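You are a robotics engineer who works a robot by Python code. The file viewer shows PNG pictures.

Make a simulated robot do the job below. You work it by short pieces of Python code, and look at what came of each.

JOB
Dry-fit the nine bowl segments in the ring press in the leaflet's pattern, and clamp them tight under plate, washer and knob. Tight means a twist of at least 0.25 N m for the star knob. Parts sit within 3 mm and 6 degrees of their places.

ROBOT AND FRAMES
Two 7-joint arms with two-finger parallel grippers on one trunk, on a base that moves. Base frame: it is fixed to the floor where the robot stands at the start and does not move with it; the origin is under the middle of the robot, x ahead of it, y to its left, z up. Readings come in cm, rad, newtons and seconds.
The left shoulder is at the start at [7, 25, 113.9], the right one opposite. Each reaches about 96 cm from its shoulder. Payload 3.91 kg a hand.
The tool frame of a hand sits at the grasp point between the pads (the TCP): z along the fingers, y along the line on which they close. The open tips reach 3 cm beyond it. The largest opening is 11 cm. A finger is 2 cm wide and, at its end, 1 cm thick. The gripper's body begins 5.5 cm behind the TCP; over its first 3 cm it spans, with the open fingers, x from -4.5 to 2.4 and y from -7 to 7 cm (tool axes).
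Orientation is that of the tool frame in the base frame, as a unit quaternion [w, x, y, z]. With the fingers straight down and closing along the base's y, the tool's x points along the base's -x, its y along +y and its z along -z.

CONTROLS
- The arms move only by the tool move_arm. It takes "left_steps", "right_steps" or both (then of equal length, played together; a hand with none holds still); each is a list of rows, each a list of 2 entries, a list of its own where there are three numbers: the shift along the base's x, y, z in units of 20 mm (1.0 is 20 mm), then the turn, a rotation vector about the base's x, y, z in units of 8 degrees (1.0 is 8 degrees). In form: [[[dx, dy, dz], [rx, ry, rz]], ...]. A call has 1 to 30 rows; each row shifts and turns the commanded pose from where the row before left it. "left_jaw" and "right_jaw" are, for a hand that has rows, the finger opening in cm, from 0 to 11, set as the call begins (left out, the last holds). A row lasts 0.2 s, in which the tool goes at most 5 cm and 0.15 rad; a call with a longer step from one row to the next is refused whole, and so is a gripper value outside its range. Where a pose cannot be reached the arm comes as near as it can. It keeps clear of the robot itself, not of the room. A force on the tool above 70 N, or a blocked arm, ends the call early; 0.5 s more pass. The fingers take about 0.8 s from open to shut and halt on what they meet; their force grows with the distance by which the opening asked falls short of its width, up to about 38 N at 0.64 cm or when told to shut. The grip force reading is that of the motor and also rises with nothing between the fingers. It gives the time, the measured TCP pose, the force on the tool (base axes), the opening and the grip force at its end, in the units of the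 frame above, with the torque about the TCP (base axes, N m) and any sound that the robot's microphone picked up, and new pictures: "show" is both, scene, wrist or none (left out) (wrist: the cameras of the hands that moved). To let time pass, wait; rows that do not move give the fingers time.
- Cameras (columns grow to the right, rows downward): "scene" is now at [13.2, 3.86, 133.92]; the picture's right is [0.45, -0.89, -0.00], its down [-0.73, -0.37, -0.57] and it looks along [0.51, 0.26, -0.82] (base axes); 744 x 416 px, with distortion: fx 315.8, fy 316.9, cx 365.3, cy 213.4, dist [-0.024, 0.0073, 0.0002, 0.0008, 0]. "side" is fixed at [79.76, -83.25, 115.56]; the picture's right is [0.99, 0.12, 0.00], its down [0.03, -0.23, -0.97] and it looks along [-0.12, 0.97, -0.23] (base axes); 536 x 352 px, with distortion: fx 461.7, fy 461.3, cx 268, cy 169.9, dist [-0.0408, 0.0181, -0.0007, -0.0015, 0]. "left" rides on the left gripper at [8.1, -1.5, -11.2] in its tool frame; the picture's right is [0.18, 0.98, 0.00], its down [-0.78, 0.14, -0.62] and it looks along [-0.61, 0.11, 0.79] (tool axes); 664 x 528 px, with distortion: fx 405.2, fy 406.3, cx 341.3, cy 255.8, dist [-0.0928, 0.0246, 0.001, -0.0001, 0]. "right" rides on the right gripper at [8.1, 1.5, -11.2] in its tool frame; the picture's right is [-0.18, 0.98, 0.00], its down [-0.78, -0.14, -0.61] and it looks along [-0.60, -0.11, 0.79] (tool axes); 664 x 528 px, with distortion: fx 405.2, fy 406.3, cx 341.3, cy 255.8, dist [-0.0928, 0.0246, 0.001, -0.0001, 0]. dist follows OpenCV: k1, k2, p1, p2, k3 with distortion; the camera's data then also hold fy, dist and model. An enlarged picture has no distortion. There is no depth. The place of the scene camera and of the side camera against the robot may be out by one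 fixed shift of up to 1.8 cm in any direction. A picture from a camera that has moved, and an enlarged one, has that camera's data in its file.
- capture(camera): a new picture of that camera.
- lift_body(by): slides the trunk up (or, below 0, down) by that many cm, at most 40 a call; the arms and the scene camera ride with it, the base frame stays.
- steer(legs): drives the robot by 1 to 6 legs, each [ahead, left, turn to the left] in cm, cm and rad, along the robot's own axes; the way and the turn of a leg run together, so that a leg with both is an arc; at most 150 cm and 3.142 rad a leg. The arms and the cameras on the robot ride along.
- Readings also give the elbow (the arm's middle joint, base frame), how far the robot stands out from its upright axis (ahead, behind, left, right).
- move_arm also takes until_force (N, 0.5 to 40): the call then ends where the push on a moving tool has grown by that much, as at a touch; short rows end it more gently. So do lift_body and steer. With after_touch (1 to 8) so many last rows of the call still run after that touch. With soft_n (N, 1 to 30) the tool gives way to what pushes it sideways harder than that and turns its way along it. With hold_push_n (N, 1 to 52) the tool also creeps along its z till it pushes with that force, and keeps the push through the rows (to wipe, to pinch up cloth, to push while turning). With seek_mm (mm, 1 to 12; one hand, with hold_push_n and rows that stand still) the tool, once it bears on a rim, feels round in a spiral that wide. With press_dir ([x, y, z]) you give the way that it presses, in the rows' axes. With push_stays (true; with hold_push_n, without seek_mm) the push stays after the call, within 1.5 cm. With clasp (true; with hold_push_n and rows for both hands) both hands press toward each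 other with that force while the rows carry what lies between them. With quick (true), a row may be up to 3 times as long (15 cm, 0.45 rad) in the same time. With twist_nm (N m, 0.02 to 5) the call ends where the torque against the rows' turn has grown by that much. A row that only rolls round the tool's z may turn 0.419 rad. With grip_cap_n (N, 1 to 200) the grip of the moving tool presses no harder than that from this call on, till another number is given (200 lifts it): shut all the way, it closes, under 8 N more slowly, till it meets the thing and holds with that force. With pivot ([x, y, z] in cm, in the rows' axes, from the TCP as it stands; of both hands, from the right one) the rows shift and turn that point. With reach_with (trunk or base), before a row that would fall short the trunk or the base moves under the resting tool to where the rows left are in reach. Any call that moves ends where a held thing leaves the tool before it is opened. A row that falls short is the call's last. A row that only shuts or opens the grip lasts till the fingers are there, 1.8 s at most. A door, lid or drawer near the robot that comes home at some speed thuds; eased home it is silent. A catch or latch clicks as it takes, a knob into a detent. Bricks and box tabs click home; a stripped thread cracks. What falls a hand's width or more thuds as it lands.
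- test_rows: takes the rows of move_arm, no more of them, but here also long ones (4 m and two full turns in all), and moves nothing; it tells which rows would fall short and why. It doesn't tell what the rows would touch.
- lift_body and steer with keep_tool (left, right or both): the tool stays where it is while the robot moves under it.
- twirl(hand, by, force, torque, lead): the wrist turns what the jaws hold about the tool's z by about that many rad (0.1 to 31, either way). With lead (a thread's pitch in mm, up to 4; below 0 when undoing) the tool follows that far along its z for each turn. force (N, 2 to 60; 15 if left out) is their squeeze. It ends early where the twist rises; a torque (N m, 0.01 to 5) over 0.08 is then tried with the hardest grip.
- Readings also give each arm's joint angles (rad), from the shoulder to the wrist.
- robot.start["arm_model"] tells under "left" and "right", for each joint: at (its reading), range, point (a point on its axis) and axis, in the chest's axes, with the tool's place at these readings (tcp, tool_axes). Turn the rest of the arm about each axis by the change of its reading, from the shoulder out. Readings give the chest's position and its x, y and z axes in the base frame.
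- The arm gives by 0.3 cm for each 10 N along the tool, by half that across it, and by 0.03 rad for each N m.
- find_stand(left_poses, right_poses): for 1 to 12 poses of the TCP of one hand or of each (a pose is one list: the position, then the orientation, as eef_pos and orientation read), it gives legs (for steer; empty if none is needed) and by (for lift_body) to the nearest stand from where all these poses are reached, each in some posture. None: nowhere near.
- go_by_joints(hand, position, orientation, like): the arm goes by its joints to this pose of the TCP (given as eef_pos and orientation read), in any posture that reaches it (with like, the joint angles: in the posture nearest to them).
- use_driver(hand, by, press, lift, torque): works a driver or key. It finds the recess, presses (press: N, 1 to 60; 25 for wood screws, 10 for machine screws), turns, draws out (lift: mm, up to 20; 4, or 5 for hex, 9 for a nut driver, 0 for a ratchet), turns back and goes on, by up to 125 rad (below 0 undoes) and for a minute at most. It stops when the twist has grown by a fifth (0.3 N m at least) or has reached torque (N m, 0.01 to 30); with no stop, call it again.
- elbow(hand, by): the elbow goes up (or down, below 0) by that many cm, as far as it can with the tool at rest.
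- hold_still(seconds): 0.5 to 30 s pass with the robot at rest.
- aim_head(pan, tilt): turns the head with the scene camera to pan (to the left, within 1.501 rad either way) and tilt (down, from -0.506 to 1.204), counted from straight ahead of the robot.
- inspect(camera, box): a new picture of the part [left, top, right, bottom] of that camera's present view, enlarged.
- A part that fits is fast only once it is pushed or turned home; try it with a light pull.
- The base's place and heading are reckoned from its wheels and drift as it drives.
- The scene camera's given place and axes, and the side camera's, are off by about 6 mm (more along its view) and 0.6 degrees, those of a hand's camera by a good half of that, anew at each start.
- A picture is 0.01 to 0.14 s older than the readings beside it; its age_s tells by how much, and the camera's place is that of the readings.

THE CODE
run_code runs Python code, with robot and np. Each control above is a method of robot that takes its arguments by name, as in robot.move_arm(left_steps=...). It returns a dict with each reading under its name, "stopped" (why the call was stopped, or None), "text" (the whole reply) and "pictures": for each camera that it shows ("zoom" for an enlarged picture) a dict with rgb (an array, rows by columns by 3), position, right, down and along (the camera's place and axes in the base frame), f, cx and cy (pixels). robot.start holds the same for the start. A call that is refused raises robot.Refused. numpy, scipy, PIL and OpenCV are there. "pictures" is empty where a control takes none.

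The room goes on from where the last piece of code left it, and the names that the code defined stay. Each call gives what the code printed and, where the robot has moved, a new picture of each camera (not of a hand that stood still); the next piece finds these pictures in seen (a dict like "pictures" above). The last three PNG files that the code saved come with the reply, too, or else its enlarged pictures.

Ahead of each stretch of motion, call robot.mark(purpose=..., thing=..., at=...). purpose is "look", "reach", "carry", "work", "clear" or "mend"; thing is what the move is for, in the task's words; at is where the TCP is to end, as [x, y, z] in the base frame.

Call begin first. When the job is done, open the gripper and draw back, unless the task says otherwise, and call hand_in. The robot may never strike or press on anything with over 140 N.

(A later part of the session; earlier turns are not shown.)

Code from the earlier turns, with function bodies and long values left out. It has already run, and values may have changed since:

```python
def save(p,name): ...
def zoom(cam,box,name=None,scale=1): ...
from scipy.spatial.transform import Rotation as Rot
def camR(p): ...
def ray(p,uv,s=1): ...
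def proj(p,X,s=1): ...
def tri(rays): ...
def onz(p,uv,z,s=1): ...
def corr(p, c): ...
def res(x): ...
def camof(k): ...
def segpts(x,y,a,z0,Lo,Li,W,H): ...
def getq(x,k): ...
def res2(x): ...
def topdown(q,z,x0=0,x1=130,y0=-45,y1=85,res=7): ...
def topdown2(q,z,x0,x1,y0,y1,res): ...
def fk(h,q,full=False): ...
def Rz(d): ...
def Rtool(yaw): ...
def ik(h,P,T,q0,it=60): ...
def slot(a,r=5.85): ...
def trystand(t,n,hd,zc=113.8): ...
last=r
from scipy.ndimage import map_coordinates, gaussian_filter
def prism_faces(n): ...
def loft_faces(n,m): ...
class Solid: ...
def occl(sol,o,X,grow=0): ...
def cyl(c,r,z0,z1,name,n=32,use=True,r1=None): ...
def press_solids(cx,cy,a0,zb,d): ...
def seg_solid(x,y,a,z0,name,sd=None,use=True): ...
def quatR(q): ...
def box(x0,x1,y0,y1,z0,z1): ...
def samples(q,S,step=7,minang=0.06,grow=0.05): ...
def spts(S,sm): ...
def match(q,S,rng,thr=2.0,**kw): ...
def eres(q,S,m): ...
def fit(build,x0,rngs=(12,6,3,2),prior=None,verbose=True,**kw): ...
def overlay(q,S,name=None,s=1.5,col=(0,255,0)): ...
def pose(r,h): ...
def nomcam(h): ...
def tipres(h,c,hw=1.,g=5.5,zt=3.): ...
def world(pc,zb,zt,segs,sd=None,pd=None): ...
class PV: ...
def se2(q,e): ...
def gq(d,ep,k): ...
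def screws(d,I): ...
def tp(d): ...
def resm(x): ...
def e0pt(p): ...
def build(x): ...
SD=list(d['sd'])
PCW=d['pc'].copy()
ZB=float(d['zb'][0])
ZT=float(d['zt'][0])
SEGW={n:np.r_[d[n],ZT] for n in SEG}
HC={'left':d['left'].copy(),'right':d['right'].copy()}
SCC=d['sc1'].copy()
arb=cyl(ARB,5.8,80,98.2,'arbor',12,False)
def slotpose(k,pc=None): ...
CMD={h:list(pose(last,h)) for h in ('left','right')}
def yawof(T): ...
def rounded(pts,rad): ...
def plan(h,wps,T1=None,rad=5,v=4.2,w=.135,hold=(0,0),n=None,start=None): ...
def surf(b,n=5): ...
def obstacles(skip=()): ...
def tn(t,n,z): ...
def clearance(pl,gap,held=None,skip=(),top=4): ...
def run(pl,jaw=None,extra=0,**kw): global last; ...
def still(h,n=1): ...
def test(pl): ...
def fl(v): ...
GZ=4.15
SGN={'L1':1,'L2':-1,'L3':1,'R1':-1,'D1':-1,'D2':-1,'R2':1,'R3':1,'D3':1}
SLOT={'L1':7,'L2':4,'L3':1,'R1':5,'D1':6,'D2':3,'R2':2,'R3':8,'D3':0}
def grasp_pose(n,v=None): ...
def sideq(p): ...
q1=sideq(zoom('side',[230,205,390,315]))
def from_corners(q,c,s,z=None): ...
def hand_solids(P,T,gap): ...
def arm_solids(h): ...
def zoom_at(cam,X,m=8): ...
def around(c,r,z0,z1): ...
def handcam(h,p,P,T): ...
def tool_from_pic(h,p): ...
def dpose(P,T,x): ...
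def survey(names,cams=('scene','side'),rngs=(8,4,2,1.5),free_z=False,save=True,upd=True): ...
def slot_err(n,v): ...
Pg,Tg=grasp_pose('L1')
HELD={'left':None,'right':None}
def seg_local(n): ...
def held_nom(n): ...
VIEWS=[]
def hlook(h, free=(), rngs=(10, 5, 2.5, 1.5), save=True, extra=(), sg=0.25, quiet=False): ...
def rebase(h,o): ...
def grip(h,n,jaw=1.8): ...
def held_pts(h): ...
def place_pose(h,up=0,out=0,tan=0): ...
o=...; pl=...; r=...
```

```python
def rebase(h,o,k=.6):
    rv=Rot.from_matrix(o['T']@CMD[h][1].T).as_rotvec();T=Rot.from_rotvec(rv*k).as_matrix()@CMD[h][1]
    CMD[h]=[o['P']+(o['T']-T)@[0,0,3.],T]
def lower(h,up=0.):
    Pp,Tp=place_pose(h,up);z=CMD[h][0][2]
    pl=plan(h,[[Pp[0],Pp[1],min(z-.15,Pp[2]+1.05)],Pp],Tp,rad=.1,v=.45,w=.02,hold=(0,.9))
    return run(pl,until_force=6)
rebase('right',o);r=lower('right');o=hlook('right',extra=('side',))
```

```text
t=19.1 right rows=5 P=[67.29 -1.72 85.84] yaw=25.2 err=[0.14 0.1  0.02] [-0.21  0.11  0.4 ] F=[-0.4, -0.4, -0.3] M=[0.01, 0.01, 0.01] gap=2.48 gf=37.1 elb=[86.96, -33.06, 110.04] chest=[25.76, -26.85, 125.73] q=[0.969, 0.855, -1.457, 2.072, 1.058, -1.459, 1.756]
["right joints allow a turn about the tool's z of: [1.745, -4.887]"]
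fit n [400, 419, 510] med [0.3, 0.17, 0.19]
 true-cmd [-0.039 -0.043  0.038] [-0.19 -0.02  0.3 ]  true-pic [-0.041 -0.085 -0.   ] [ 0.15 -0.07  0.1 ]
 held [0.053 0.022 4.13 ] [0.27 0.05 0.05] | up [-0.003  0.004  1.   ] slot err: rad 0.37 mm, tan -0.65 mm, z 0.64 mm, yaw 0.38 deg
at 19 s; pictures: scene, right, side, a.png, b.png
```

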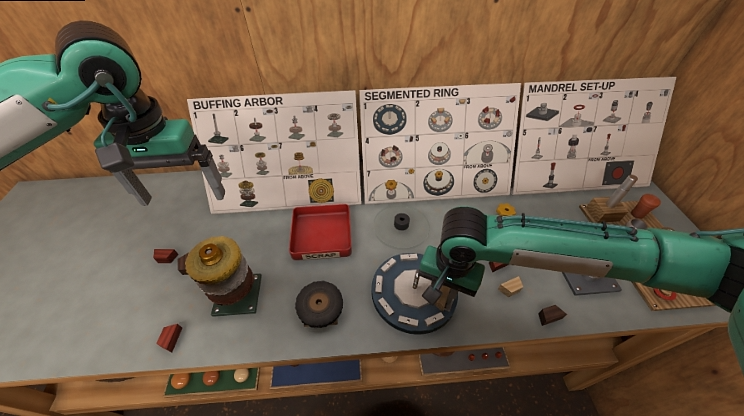

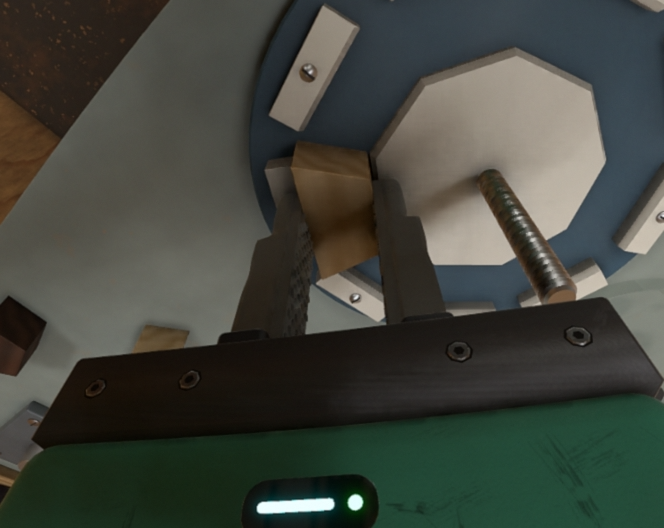

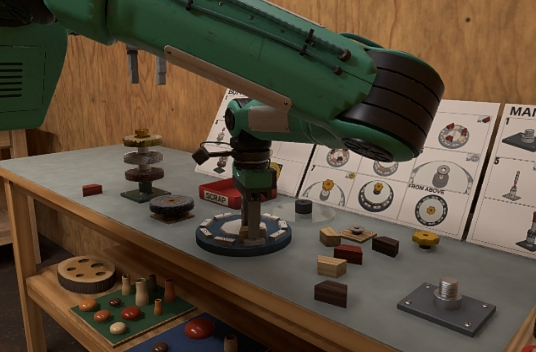

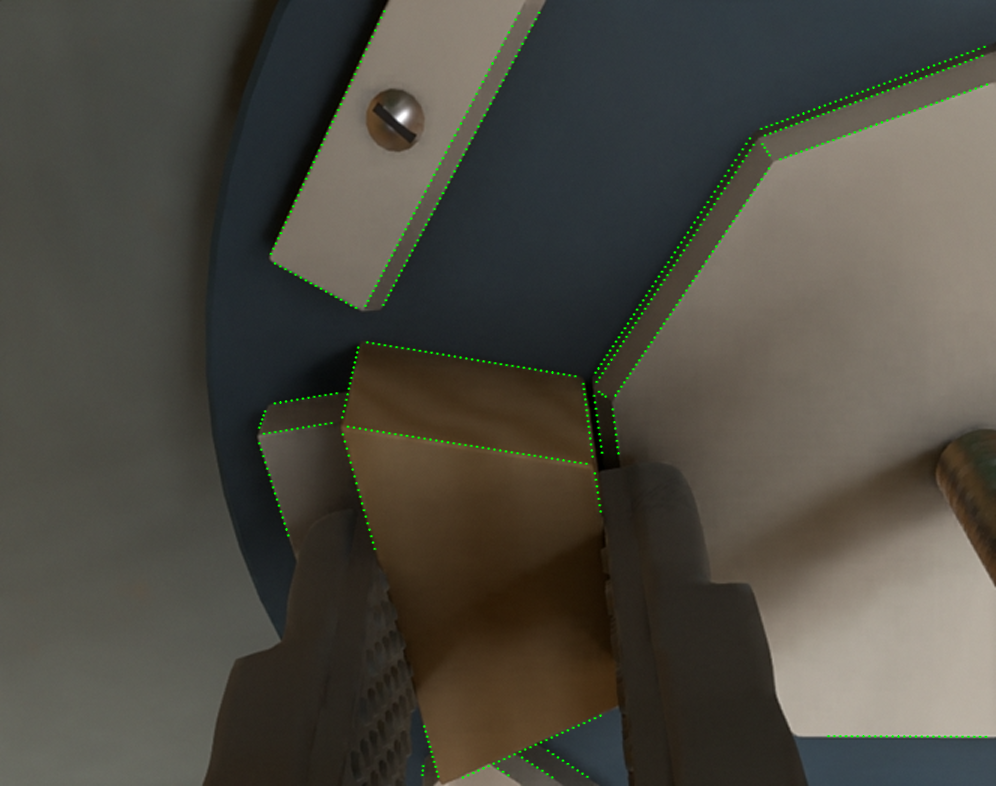

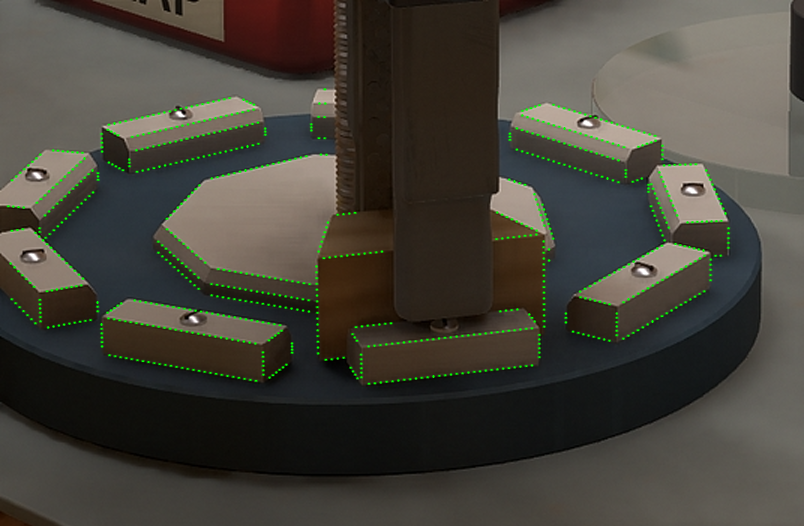

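```python
def settle(h,o,up=-.02):
    rebase(h,o,.3);Pp,Tp=place_pose(h,up);return run(plan(h,[Pp],Tp,n=1))
def release(h,jaw=4.0):
    H=HELD[h];r=run(still(h),jaw);SEGW[H['n']]=np.r_[slotpose(SLOT[H['n']]),ZB];HELD[h]=None;return r
def to_pregrasp(h,n,thing,zc=89.6,via=(),jaw=4.0,go=True,up=2.4):
    Pg,Tg=grasp_pose(n);P0=CMD[h][0]
    pl=plan(h,[[P0[0],P0[1],zc]]+list(via)+[[Pg[0],Pg[1],min(zc,90)],Pg+[0,0,up]],Tg,rad=3,hold=(2.2,.5));c=clearance(pl,jaw);print(c)
    t=robot.test_rows(**{h+'_steps':pl['rows']})['text'];print(t)
    if go and c[0][0]>.45 and t.startswith('every row'):
        robot.mark(purpose='reach',thing=thing,at=fl(Pg));return run(pl,jaw)
    print('NOT RUN')
r=settle('right',o);o=hlook('right',extra=('side',),save=False)
robot.mark(purpose='clear',thing='light bowl segment',at=fl(CMD['right'][0]+[0,0,3]))
r=release('right')
r=to_pregrasp('right','L2','light bowl segment')
survey(['L1'],free_z=True,save=False);o=hlook('right',free=['L2'])
```

```text
t=19.8 right rows=1 P=[67.39 -1.7  85.83] yaw=25.2 err=[0.22 0.13 0.05] [-0.25 -0.18  0.48] F=[0.0, 0.1, 1.8] M=[-0.01, 0.02, 0.02] gap=2.48 gf=36.4 elb=[87.14, -32.75, 110.42] chest=[25.74, -26.86, 125.72] q=[0.986, 0.855, -1.477, 2.066, 1.063, -1.447, 1.759]
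["right joints allow a turn about the tool's z of: [1.745, -4.887]"]
fit n [397, 414, 508] med [0.3, 0.17, 0.19]
 true-cmd [0.01  0.075 0.032] [-0.17 -0.2   0.37]  true-pic [-0.047 -0.024 -0.037] [ 0.19 -0.05  0.02]
 held [0.051 0.02  4.141] [0.29 0.11 0.07] | up [-0.003  0.004  1.   ] slot err: rad -0.44 mm, tan 0.50 mm, z 0.00 mm, yaw 0.35 deg
t=20.4 right rows=1 P=[67.32 -1.5  85.63] yaw=24.7 err=[ 0.15  0.33 -0.15] [-0.07  0.1   0.01] F=[0.9, 0.5, -0.1] M=[0.05, 0.04, -0.02] gap=3.93 gf=0.0 elb=[86.86, -32.65, 110.39] chest=[25.76, -26.85, 125.71] q=[0.983, 0.857, -1.475, 2.066, 1.063, -1.442, 1.763]
['left_mean force: [0.26, -0.14, 0.01]', 'right_mean force: [-0.12, -0.18, 0.7]', "right joints allow a turn about the tool's z of: [1.745, -4.887]"]
[(0.59, 'stop7'), (0.66, 'L1'), (0.9, 'hub'), (1.2, 'L2')]
every row is in reach
t=22.7 right rows=9 P=[ 82.14 -10.23  86.39] yaw=-16.6 err=[ 0.22  0.06 -0.02] [-0.45  0.07  0.18] F=[-1.6, 0.3, -0.6] M=[0.01, 0.04, -0.02] gap=3.93 gf=0.0 elb=[87.75, -45.46, 116.12] chest=[25.86, -26.82, 125.85] q=[0.904, 1.203, -1.349, 1.993, 1.183, -1.307, 2.079]
["right joints allow a turn about the tool's z of: [0.873, -5.061]"]
fit n [679, 619] med [0.08, 0.18]
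L1 [67.124 -1.737  5.143 81.664] moved [ 0.02  0.07 -0.  ] 0.0 slot err: rad -0.55 mm, tan 0.48 mm, z -0.04 mm, yaw 0.05 deg
fit n [261, 256] med [0.27, 0.21]
 true-cmd [ 0.014 -0.016 -0.039] [-0.25  0.04  0.09]  true-pic [-0.063 -0.016 -0.076] [ 0.12 -0.06 -0.  ]
  L2 moved [ 0.009 -0.004  0.006  0.001]
at 23 s; pictures: scene, right, side, a.png
```

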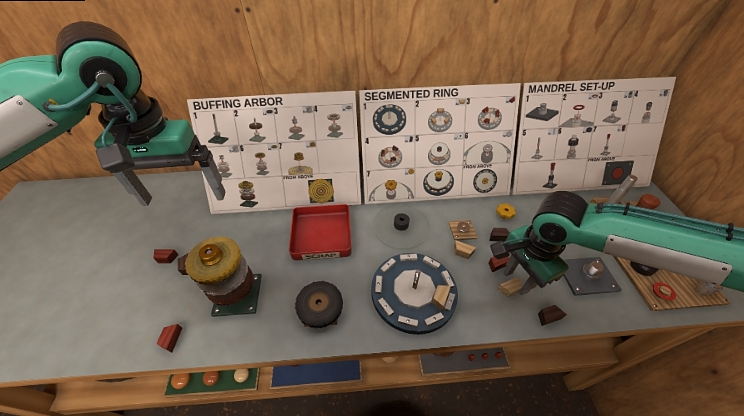

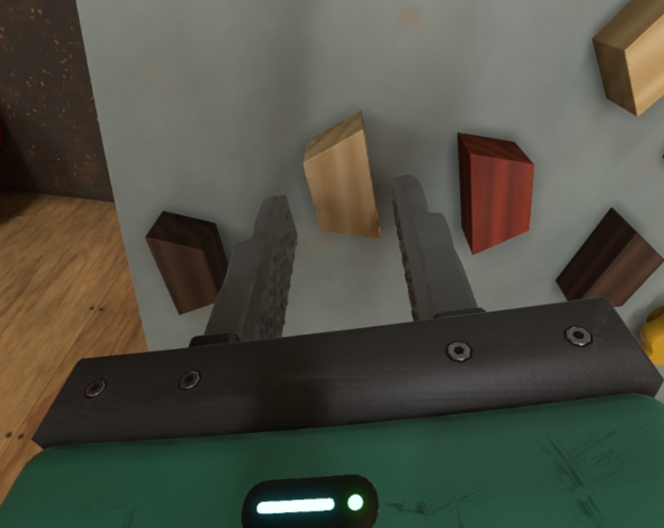

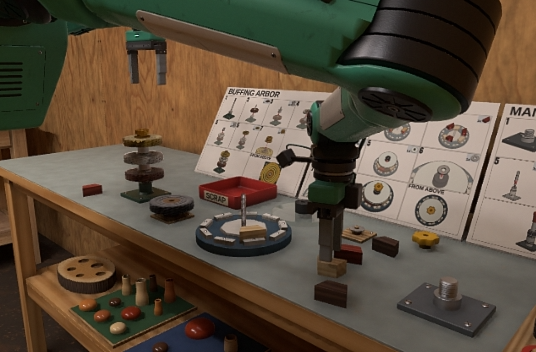

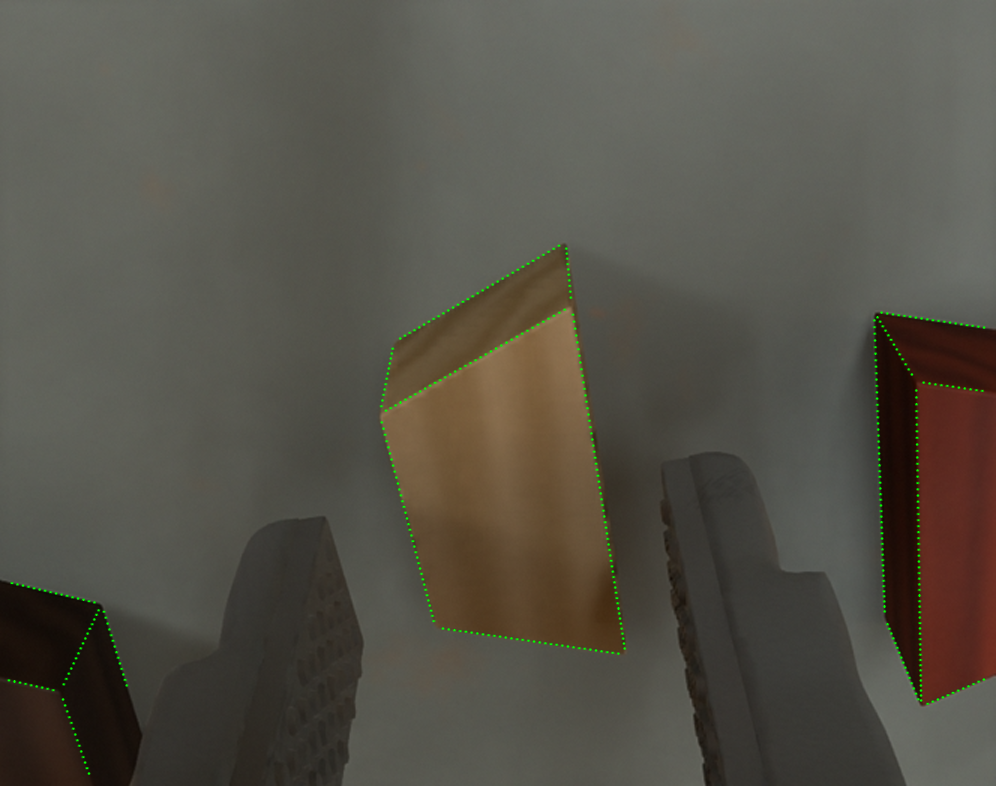

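```python
def rebase(h,o,k=.5,kp=None):
    rv=Rot.from_matrix(o['T']@CMD[h][1].T).as_rotvec();T=Rot.from_rotvec(rv*k).as_matrix()@CMD[h][1];z=np.array([0,0,3.5])
    tc=CMD[h][0]+CMD[h][1]@z;dv=o['P']+o['T']@z-tc;n=np.linalg.norm(dv)
    kp=max(.6,1-.04/max(n,1e-6)) if kp is None else kp
    CMD[h]=[tc+kp*dv-T@z,T]
def pick(h,n,o):
    rebase(h,o);Pg,Tg=grasp_pose(n);r=run(plan(h,[Pg],Tg,v=1.3,n=3))
    assert not r['stopped'] and np.linalg.norm(r[h+'_contact_force'])<4
    r=grip(h,n);assert 2.3<r[h+'_finger_gap']<2.62
def carry(h,thing,via=(),zc=90,up=1.4,out=0,tan=0,z0=None,rad=4,hold=(2.5,1),go=True,cmin=.4):
    Pp,Tp=place_pose(h,up,out,tan);P0=CMD[h][0]
    pl=plan(h,[[P0[0],P0[1],z0 or zc]]+list(via)+[[Pp[0],Pp[1],zc],Pp],Tp,rad=rad,v=3.8,hold=hold);c=clearance(pl,2.5,held_pts(h),top=6);print(c)
    t=robot.test_rows(**{h+'_steps':pl['rows']})['text'];print(t)
    if go and c[0][0]>cmin and t.startswith('every row'):
        robot.mark(purpose='carry',thing=thing,at=fl(place_pose(h)[0]));return run(pl)
    print('NOT RUN');carry.pl=pl
pick('right','L2',o)
r=carry('right','light bowl segment',via=[[61.5,-4.5,90]])
if r: o=hlook('right',extra=('side',))
```

```text
t=23.6 right rows=3 P=[ 82.18 -10.13  83.97] yaw=-16.6 err=[ 0.25  0.16 -0.04] [-0.16 -0.32 -0.15] F=[-0.3, 0.3, -0.4] M=[-0.03, 0.02, 0.01] gap=3.93 gf=0.0 elb=[87.5, -44.74, 115.0] chest=[25.87, -26.82, 125.85] q=[0.869, 1.183, -1.361, 1.96, 1.145, -1.264, 2.077]
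["right joints allow a turn about the tool's z of: [0.873, -5.061]"]
t=24.2 right rows=1 P=[ 82.19 -10.16  83.98] yaw=-16.6 err=[ 0.26  0.13 -0.03] [-0.15 -0.21 -0.15] F=[-0.7, 0.5, 0.3] M=[-0.03, 0.03, 0.01] gap=2.48 gf=27.2 elb=[87.5, -44.74, 115.0] chest=[25.86, -26.82, 125.84] q=[0.869, 1.183, -1.361, 1.96, 1.145, -1.264, 2.075]
['left_mean force: [0.26, -0.19, -0.21]', 'right_mean force: [0.11, -0.04, -0.14]', "right joints allow a turn about the tool's z of: [0.873, -5.061]"]
[(0.54, 'stop4'), (0.65, 'stop3'), (0.65, 'stop5'), (0.82, 'hub'), (1.4, 'base'), (1.62, 'stud')]
every row is in reach
t=28.2 right rows=17 P=[59.05  4.43 87.42] yaw=84.6 err=[0.27 0.33 0.2 ] [ 0.08  0.08 -0.08] F=[0.2, -0.2, -0.6] M=[0.0, 0.03, -0.01] gap=2.47 gf=37.7 elb=[84.6, -22.2, 110.45] chest=[25.88, -26.8, 125.69] q=[1.105, 0.604, -1.578, 2.009, 1.101, -1.489, 0.922]
["right joints allow a turn about the tool's z of: [2.443, -4.014]"]
fit n [505, 417, 386] med [0.19, 0.18, 0.27]
 true-cmd [0.157 0.163 0.068] [ 0.15 -0.   -0.06]  true-pic [-0.001 -0.11  -0.024] [ 0.12 -0.1  -0.02]
 held [0.12  0.014 4.124] [0.94 0.36 0.57] | up [-0.016  0.005  1.   ] slot err: rad -1.26 mm, tan -0.68 mm, z 14.94 mm, yaw -0.63 deg
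at 28 s; pictures: scene, right, side, a.png, b.png
```

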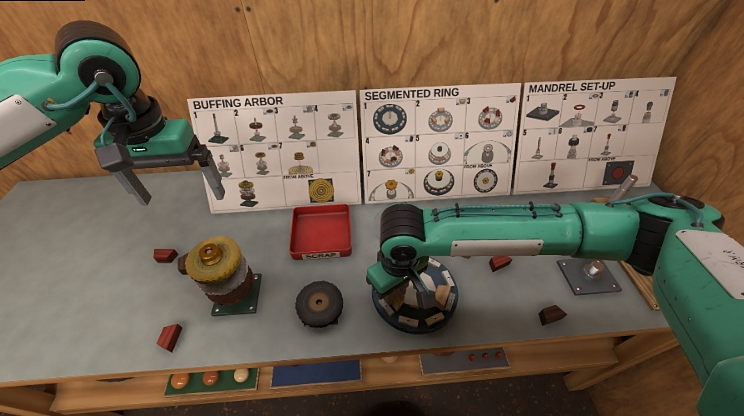

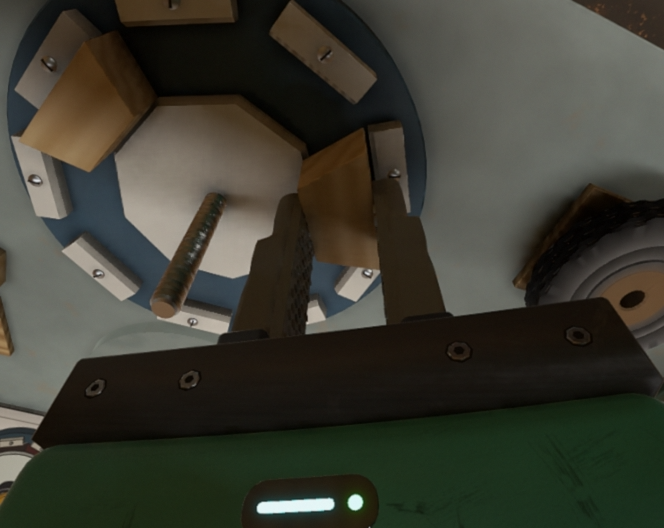

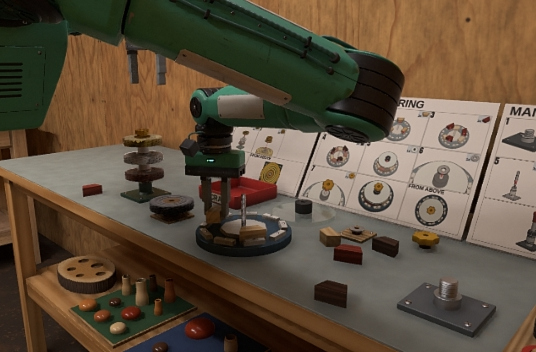

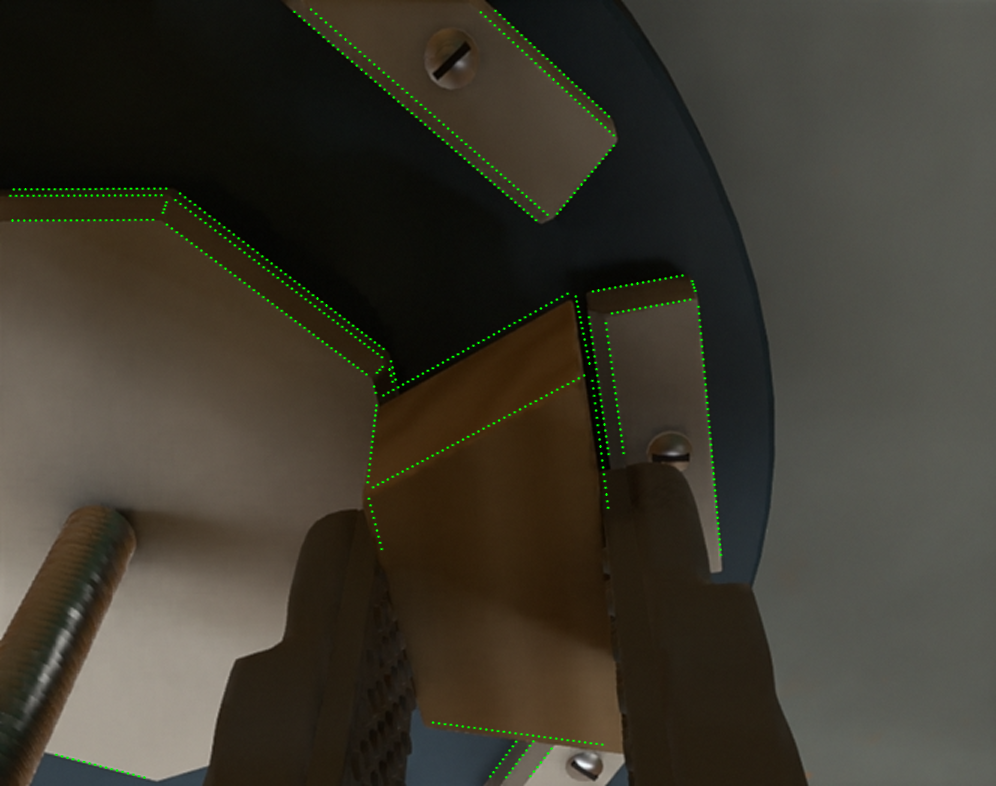

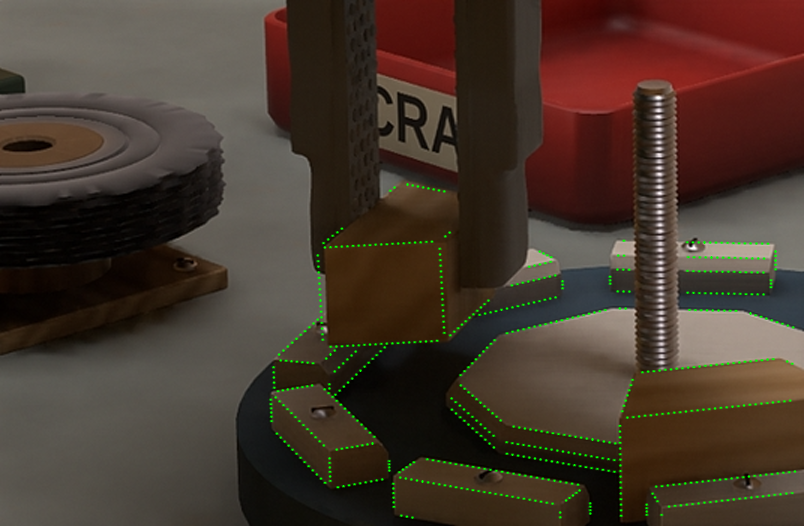

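```python
import inspect as _i
_imc={}
def prep(rgb):
    k=id(rgb)
    if k not in _imc:
        if len(_imc)>40:_imc.clear()
        im=np.asarray(rgb,float);_imc[k]=(rgb,gaussian_filter(im,(.7,.7,0)))
    return _imc[k][1]
def match(q,S,rng,thr=2.0,**kw):
    sm=samples(q,S,**kw)
    if len(sm)==0: return sm,np.zeros((0,2)),np.zeros((0,2))
    X,dv=spts(S,sm);uv=proj(q,X);t=proj(q,X+.01*dv)-uv;t/=np.linalg.norm(t,axis=1,keepdims=True);n=np.c_[-t[:,1],t[:,0]]
    im=prep(q['rgb']);ds=np.arange(-rng-1.5,rng+1.51,.5);pr=0
    for o in (-3,-2,-1,0,1,2,3):
        C=uv[:,None]+n[:,None]*ds[None,:,None]+t[:,None]*o
        pr=pr+np.stack([map_coordinates(im[...,c],[C[...,1],C[...,0]],order=1,mode='nearest') for c in range(3)],-1)/7
    g=np.linalg.norm(pr[:,2:]-pr[:,:-2],axis=-1);dd=ds[1:-1];th=np.maximum(.8+pr.mean((1,2))*.015,.25*g.max(1))[:,None]
    pk_=(g[:,1:-1]>=g[:,:-2])&(g[:,1:-1]>=g[:,2:])&(g[:,1:-1]>th)
    sc=np.where(pk_,g[:,1:-1]**.7*np.exp(-.5*(dd[1:-1]/(rng*.8))**2),0);j=sc.argmax(1)+1;ok=sc.max(1)>0;I=np.arange(len(j))
    a,b,c=g[I,j-1],g[I,j],g[I,j+1];sub=np.clip(.5*(a-c)/(a-2*b+c-1e-9),-1,1)
    return sm[ok],(uv+n*(dd[j]+.5*sub)[:,None])[ok],n[ok]
def fit(build,x0,rngs=(12,6,3,2),prior=None,verbose=True,**kw):
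    x=np.array(x0,float)
    for rg in rngs:
        M=[match(q,S,rg,**kw) for q,S in build(x)]
        f=lambda x:np.concatenate([eres(q,S,m) for (q,S),m in zip(build(x),M)])
        r0=f(x);E=np.eye(len(x))*1e-5;J=np.stack([(f(x+dx)-r0)/1e-5 for dx in E],1);p0=prior(x);Jp=np.stack([(prior(x+dx)-p0)/1e-5 for dx in E],1)
        dx=np.zeros(len(x));c=max(.6,rg/3)
        for it in range(12):
            r=r0+J@dx;w=1/(1+(r/(c*(2 if it<3 else 1)))**2)
            dx=-np.linalg.solve(J.T@(J*w[:,None])+Jp.T@Jp,J.T@(w*r0)+Jp.T@p0)
        x=x+dx
    B=build(x);rr=[eres(q,S,m) for (q,S),m in zip(B,M)]
    if verbose:
        hm=[np.array([S[int(i)].name.startswith('held') for i in m[0][:,0]],bool) for (q,S),m in zip(B,M)]
        md=lambda r:(len(r),round(float(np.median(np.abs(r))),2)) if len(r) else None
        print('fit',[md(r) for r in rr],'held',[md(r[k]) for r,k in zip(rr,hm)])
    return x
HELD['right'].update(p=held_nom('L2')[0].astype(float),R=held_nom('L2')[1])
o=hlook('right',extra=('side',))
```

```text
fit [(505, 0.19), (420, 0.19), (385, 0.27)] held [(41, 0.45), (91, 0.32), (54, 0.37)]
 true-cmd [0.158 0.162 0.069] [ 0.17  0.   -0.06]  true-pic [-0.001 -0.111 -0.023] [ 0.13 -0.1  -0.02]
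 held [0.118 0.011 4.128] [0.98 0.52 0.57] | up [-0.016  0.008  1.   ] slot err: rad -1.29 mm, tan -0.70 mm, z 14.90 mm, yaw -0.63 deg
at 28 s; pictures: a.png, b.png
```

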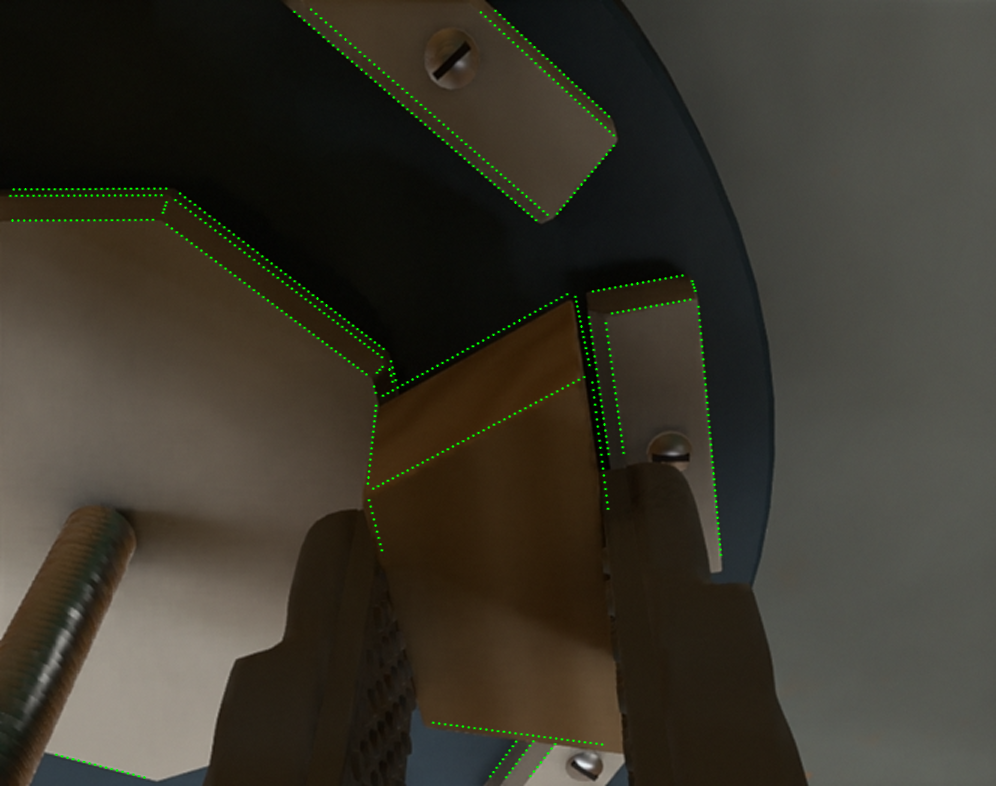

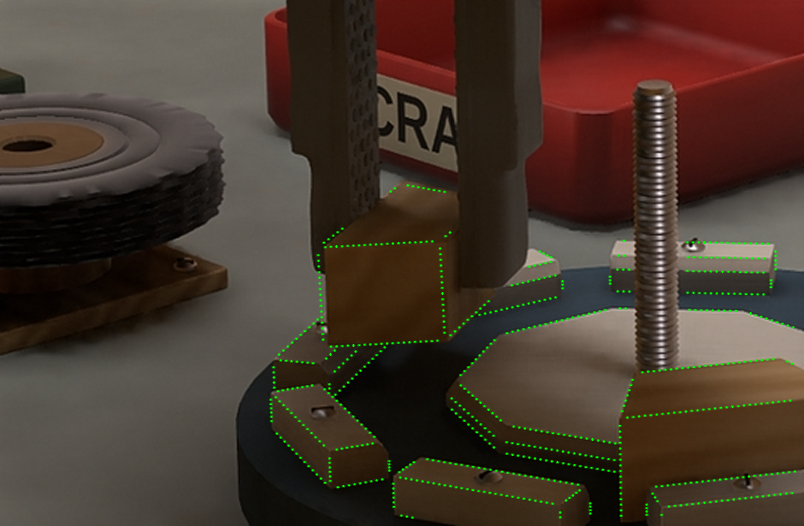

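```python
def hlook(h,free=(),rngs=(10,5,2.5,1.5),save=True,extra=(),sg=.25):
    full=robot.capture(camera=h)['pictures'][h];zz=zoom(h,[190,40,490,280]);P0,T0=tool_from_pic(h,full);gap=last[h+'_finger_gap']
    g=PV();g.add('t',np.zeros(6),[sg,sg,sg,.002,.002,.002]);H=HELD[h]
    for n in free:g.add(n,SEGW[n],[3,3,1,.003])
    if H:g.add('h',np.zeros(6),[.3,.05,.3,.01,.02,.01])
    Q=[zoom_at(c,around(P0,5,min(ZB,P0[2]-5),P0[2])) for c in extra]
    for c in extra:g.add(c,np.zeros(6),[.1,.1,.1,.001,.001,.001] if c=='scene' else [.01,.01,.01,.0002,.0002,.0002])
    A=(arm_solids(h)[6:]+arm_solids('left' if h=='right' else 'right')) if extra else []
    def build(x):
        d=g.d(x);P,T=dpose(P0,T0,d['t'])
        S=world(PCW,ZB,ZT,{n:d.get(n,v) for n,v in SEGW.items()})+hand_solids(P,T,gap)+[arb]
        if H:
            hp,hR=dpose(H['p'],H['R'],d['h']);S.append(Solid((seg_local(0)@hR.T+hp)@T.T+P,prism_faces(4),'held'))
        return [(handcam(h,p,P,T),S) for p in (full,zz)]+[(corr(q,d[c]),S+A) for q,c in zip(Q,extra)]
    x=fit(build,g.x,rngs,prior=lambda x:g.prior(x)*.7);d=g.d(x);P,T=dpose(P0,T0,d['t'])
    if save:
        B=build(x);overlay(*B[1],'a.png',1.2)
        for b,f in zip(B[2:],'bc'):overlay(*b,f+'.png')
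    print(' true-cmd',(P-CMD[h][0]).round(3),np.degrees(Rot.from_matrix(T@CMD[h][1].T).as_rotvec()).round(2),' true-pic',d['t'][:3].round(3),np.degrees(d['t'][3:]).round(2))
    for n in free: print(' ',n,'moved',(d[n]-SEGW[n]).round(3));SEGW[n]=d[n].copy()
    out=dict(P=P,T=T)
    if H:
        H['p'],H['R']=dpose(H['p'],H['R'],d['h']);R=T@H['R'];c=P+T@H['p'];v=np.array([c[0],c[1],np.arctan2(R[1,0],R[0,0]),c[2]])
        s=slotpose(SLOT[H['n']]);dd=Rz(-np.degrees(s[2]))[:2,:2]@(v[:2]-s[:2])
        print(' held',H['p'].round(3),np.degrees(Rot.from_matrix(H['R']@held_nom(H['n'])[1].T).as_rotvec()).round(2),'| up',R[:,2].round(4),slot_err(H['n'],v));out.update(c=c,R=R,v=v,err=np.r_[dd,c[2]-ZB])
    VIEWS.append((h,full,zz,dict(SEGW),gap,P,T))
    return out
rebase('right',o);r=lower('right',-.04);o=hlook('right',extra=('side',))
```

```text
t=29.8 right rows=6 P=[58.91  4.12 85.89] yaw=85.2 err=[ 0.04 -0.05  0.13] [-0.08  0.02 -0.  ] F=[0.6, -0.5, 1.5] M=[-0.02, -0.03, 0.0] gap=2.47 gf=37.4 elb=[84.41, -23.09, 109.55] chest=[25.87, -26.81, 125.69] q=[1.079, 0.611, -1.587, 1.997, 1.079, -1.45, 0.899]
["right joints allow a turn about the tool's z of: [2.618, -4.014]"]
fit [(488, 0.2), (404, 0.21), (396, 0.29)] held [(41, 0.45), (92, 0.24), (47, 0.4)]
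 true-cmd [ 0.004 -0.131  0.071] [ 0.12 -0.04 -0.05]  true-pic [-0.005  0.099 -0.022] [ 0.19 -0.07 -0.05]
 held [0.108 0.014 4.126] [ 0.85 -0.48  0.6 ] | up [-0.   -0.02  1.  ] slot err: rad -0.16 mm, tan 1.12 mm, z 0.34 mm, yaw -0.09 deg
at 30 s; pictures: scene, right, side, a.png, b.png
```

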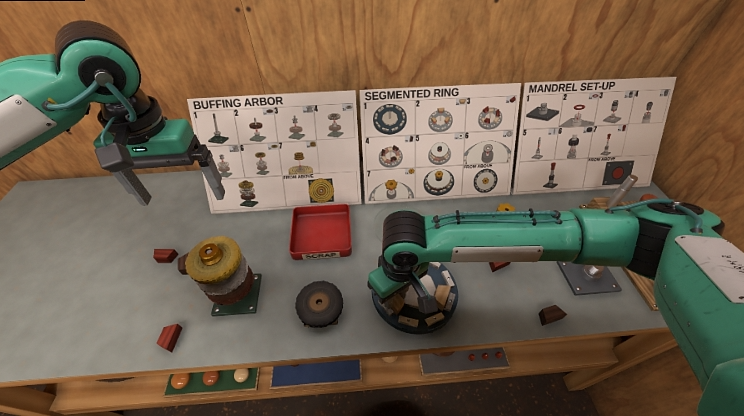

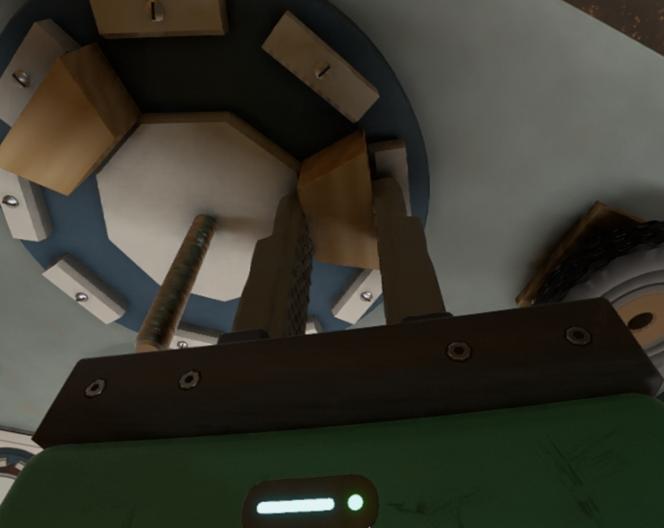

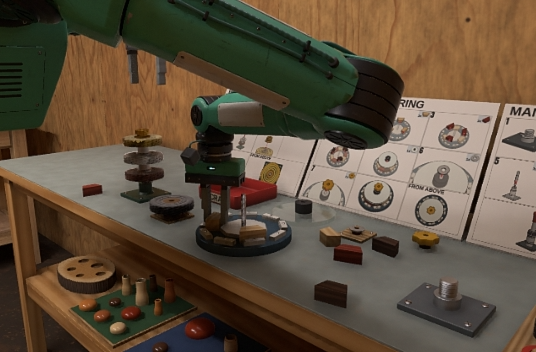

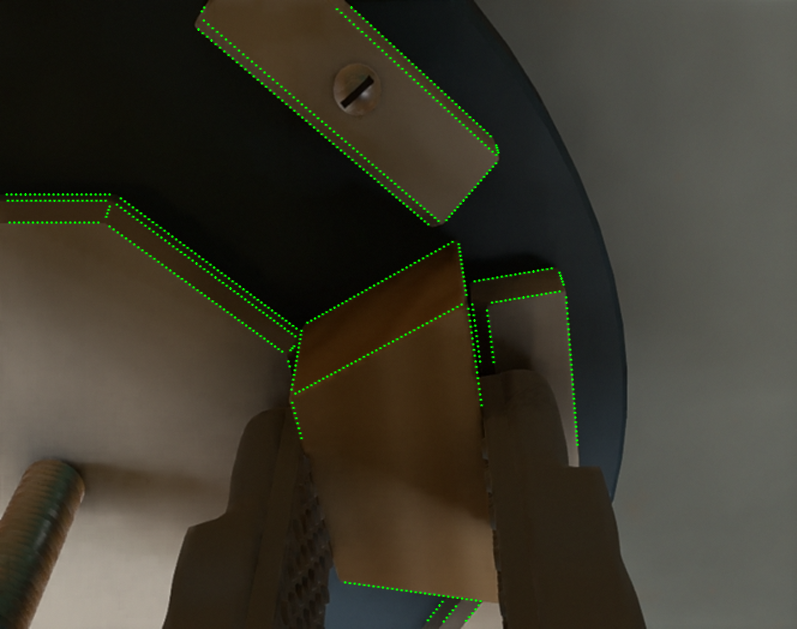

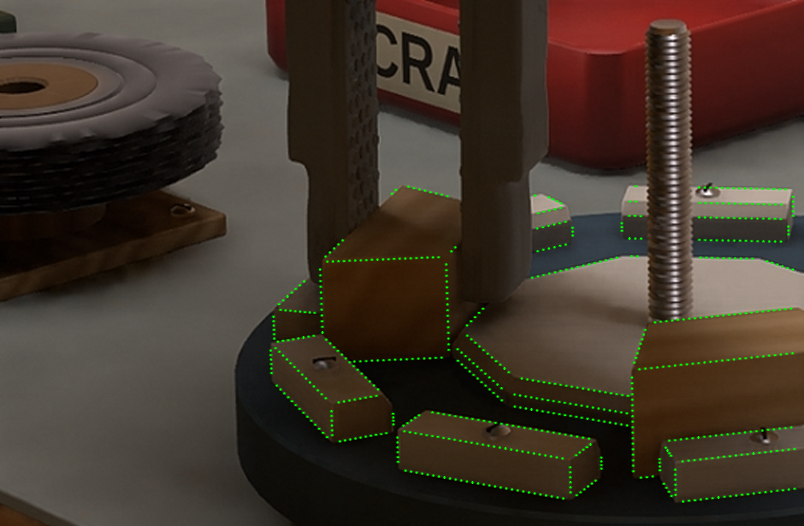

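```python
HSG=[.3,.05,.3,.003,.002,.003]
def hlook(h,free=(),rngs=(10,5,2.5,1.5),save=True,extra=(),sg=.25):
    full=robot.capture(camera=h)['pictures'][h];zz=zoom(h,[190,40,490,280]);P0,T0=tool_from_pic(h,full);gap=last[h+'_finger_gap']
    g=PV();g.add('t',np.zeros(6),[sg,sg,sg,.002,.002,.002]);H=HELD[h]
    for n in free:g.add(n,SEGW[n],[3,3,1,.003] if SEGW[n][3]<ZT+1 else [.05,.05,.005,.003])
    if H:g.add('h',np.zeros(6),HSG);H['R']=held_nom(H['n'])[1]
    Q=[zoom_at(c,around(P0,5,min(ZB,P0[2]-5),P0[2])) for c in extra]
    for c in extra:g.add(c,np.zeros(6),[.1,.1,.1,.001,.001,.001] if c=='scene' else [.01,.01,.01,.0002,.0002,.0002])
    A=(arm_solids(h)[6:]+arm_solids('left' if h=='right' else 'right')) if extra else []
    def build(x):
        d=g.d(x);P,T=dpose(P0,T0,d['t'])
        S=world(PCW,ZB,ZT,{n:d.get(n,v) for n,v in SEGW.items()})+hand_solids(P,T,gap)+[arb]
        if H:
            hp,hR=dpose(H['p'],H['R'],d['h']);S.append(Solid((seg_local(0)@hR.T+hp)@T.T+P,prism_faces(4),'held'))
        return [(handcam(h,p,P,T),S) for p in (full,zz)]+[(corr(q,d[c]),S+A) for q,c in zip(Q,extra)]
    x=fit(build,g.x,rngs,prior=lambda x:g.prior(x)*.7);d=g.d(x);P,T=dpose(P0,T0,d['t'])
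    if save:
        B=build(x);overlay(*B[1],'a.png',1.2)
        for b,f in zip(B[2:],'bc'):overlay(*b,f+'.png')
    print(' true-cmd',(P-CMD[h][0]).round(3),np.degrees(Rot.from_matrix(T@CMD[h][1].T).as_rotvec()).round(2),' true-pic',d['t'][:3].round(3),np.degrees(d['t'][3:]).round(2))
    for n in free: print(' ',n,'moved',(d[n]-SEGW[n]).round(3),slot_err(n,d[n]) if d[n][3]>ZT+1 else '');SEGW[n]=d[n].copy()
    out=dict(P=P,T=T)
    if H:
        H['p'],H['R']=dpose(H['p'],H['R'],d['h']);R=T@H['R'];c=P+T@H['p'];v=np.array([c[0],c[1],np.arctan2(R[1,0],R[0,0]),c[2]])
        s=slotpose(SLOT[H['n']]);dd=Rz(-np.degrees(s[2]))[:2,:2]@(v[:2]-s[:2])
        print(' held',H['p'].round(3),np.degrees(Rot.from_matrix(H['R']@held_nom(H['n'])[1].T).as_rotvec()).round(2),'| up',R[:,2].round(4),slot_err(H['n'],v));out.update(c=c,R=R,v=v,err=np.r_[dd,c[2]-ZB])
    VIEWS.append((h,full,zz,dict(SEGW),gap,P,T))
    return out
def settle(h,o,tan=0,gain=.65,tol=.07):
    er=o['err']-[0,tan,0]
    if abs(er[1])<tol and er[2]<.07: return
    R=Rz(np.degrees(slotpose(SLOT[HELD[h]['n']])[2]));dv=-R@(er*[.5,gain,1 if er[2]>.05 else 0])
    return run(plan(h,[CMD[h][0]+dv],n=1))
o=hlook('right',extra=('side',),save=False)
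if settle('right',o): o=hlook('right',extra=('side',),save=False)
robot.mark(purpose='clear',thing='light bowl segment',at=fl(CMD['right'][0]+[0,0,3]))
r=release('right')
survey(['L3'],cams=('side',),save=False,upd=False)
r=to_pregrasp('right','L3','light bowl segment',zc=94,via=[[72,3.5,94]])
survey(['L1','L2'],free_z=True,save=False);o=hlook('right',free=['L3'])
```

```text
fit [(488, 0.2), (401, 0.2), (395, 0.27)] held [(42, 0.43), (91, 0.27), (46, 0.24)]
 true-cmd [ 0.004 -0.131  0.069] [ 0.12 -0.05 -0.05]  true-pic [-0.006  0.1   -0.024] [ 0.2  -0.08 -0.05]
 held [0.114 0.038 4.125] [-0.   -0.18  0.11] | up [ 0.015 -0.016  1.   ] slot err: rad 0.08 mm, tan 1.17 mm, z 0.33 mm, yaw 0.41 deg
t=30.2 right rows=1 P=[59.    4.12 85.81] yaw=85.1 err=[ 0.12 -0.13  0.05] [-0.08  0.02 -0.16] F=[0.6, -1.3, 2.5] M=[-0.09, -0.02, -0.01] gap=2.47 gf=37.6 elb=[84.49, -23.01, 109.39] chest=[25.86, -26.82, 125.69] q=[1.079, 0.609, -1.587, 1.995, 1.08, -1.452, 0.899]
["right joints allow a turn about the tool's z of: [2.618, -4.014]"]
fit [(486, 0.21), (401, 0.2), (389, 0.28)] held [(42, 0.41), (90, 0.31), (46, 0.3)]
 true-cmd [ 0.004 -0.144  0.064] [ 0.02 -0.03 -0.09]  true-pic [ 0.089 -0.01  -0.053] [ 0.14 -0.03 -0.15]
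 held [0.116 0.041 4.127] [ 0.01 -0.18  0.19] | up [ 0.015 -0.014  1.   ] slot err: rad 0.06 mm, tan 0.63 mm, z 0.26 mm, yaw 0.30 deg
t=31.0 right rows=1 P=[58.97  4.29 85.8 ] yaw=85.1 err=[0.09 0.04 0.04] [-0.08  0.02 -0.16] F=[0.1, -0.5, -0.5] M=[0.02, 0.01, -0.03] gap=3.97 gf=0.1 elb=[84.74, -22.56, 109.5] chest=[25.88, -26.8, 125.69] q=[1.079, 0.607, -1.587, 1.99, 1.082, -1.452, 0.897]
['left_mean force: [-0.11, 0.17, 0.12]', 'right_mean force: [-0.28, -0.12, 0.7]', "right joints allow a turn about the tool's z of: [2.618, -4.014]"]
fit [(382, 0.14)] held [None]
L3 [81.634  3.174  0.448 79.855] moved [ 0.01  0.01 -0.  ] 0.1 
[(0.64, 'stop4'), (0.65, 'L2'), (0.84, 'hub'), (1.11, 'stud')]
every row is in reach
t=33.3 right rows=10 P=[81.81  3.16 86.33] yaw=-244.4 err=[ 0.18 -0.   -0.08] [-0.17  0.38  0.02] F=[-0.1, 0.1, 0.6] M=[0.0, 0.01, -0.01] gap=3.97 gf=0.0 elb=[88.65, -32.35, 115.14] chest=[25.83, -26.71, 125.65] q=[1.164, 0.894, -1.545, 1.712, 1.278, -1.319, -0.194]
["right joints allow a turn about the tool's z of: [3.316, -2.793]"]
fit [(703, 0.09), (615, 0.16)] held [None, None]
L1 [67.123 -1.742  5.143 81.667] moved [-0. -0.  0.] -0.0 slot err: rad -0.52 mm, tan 0.45 mm, z -0.02 mm, yaw 0.05 deg
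L2 [58.803  4.055  3.055 81.667] moved [ 0.02 -0.04 -0.  ] 0.4 slot err: rad -0.28 mm, tan 0.40 mm, z -0.01 mm, yaw 0.37 deg
fit [(284, 0.19), (125, 0.31)] held [None, None]
 true-cmd [-0.006 -0.085 -0.029] [-0.19  0.57 -0.08]  true-pic [ 0.094 -0.011  0.006] [-0.08  0.18 -0.04]
  L3 moved [ 0.003  0.012 -0.004  0.001]
at 33 s; pictures: scene, right, side, a.png
```

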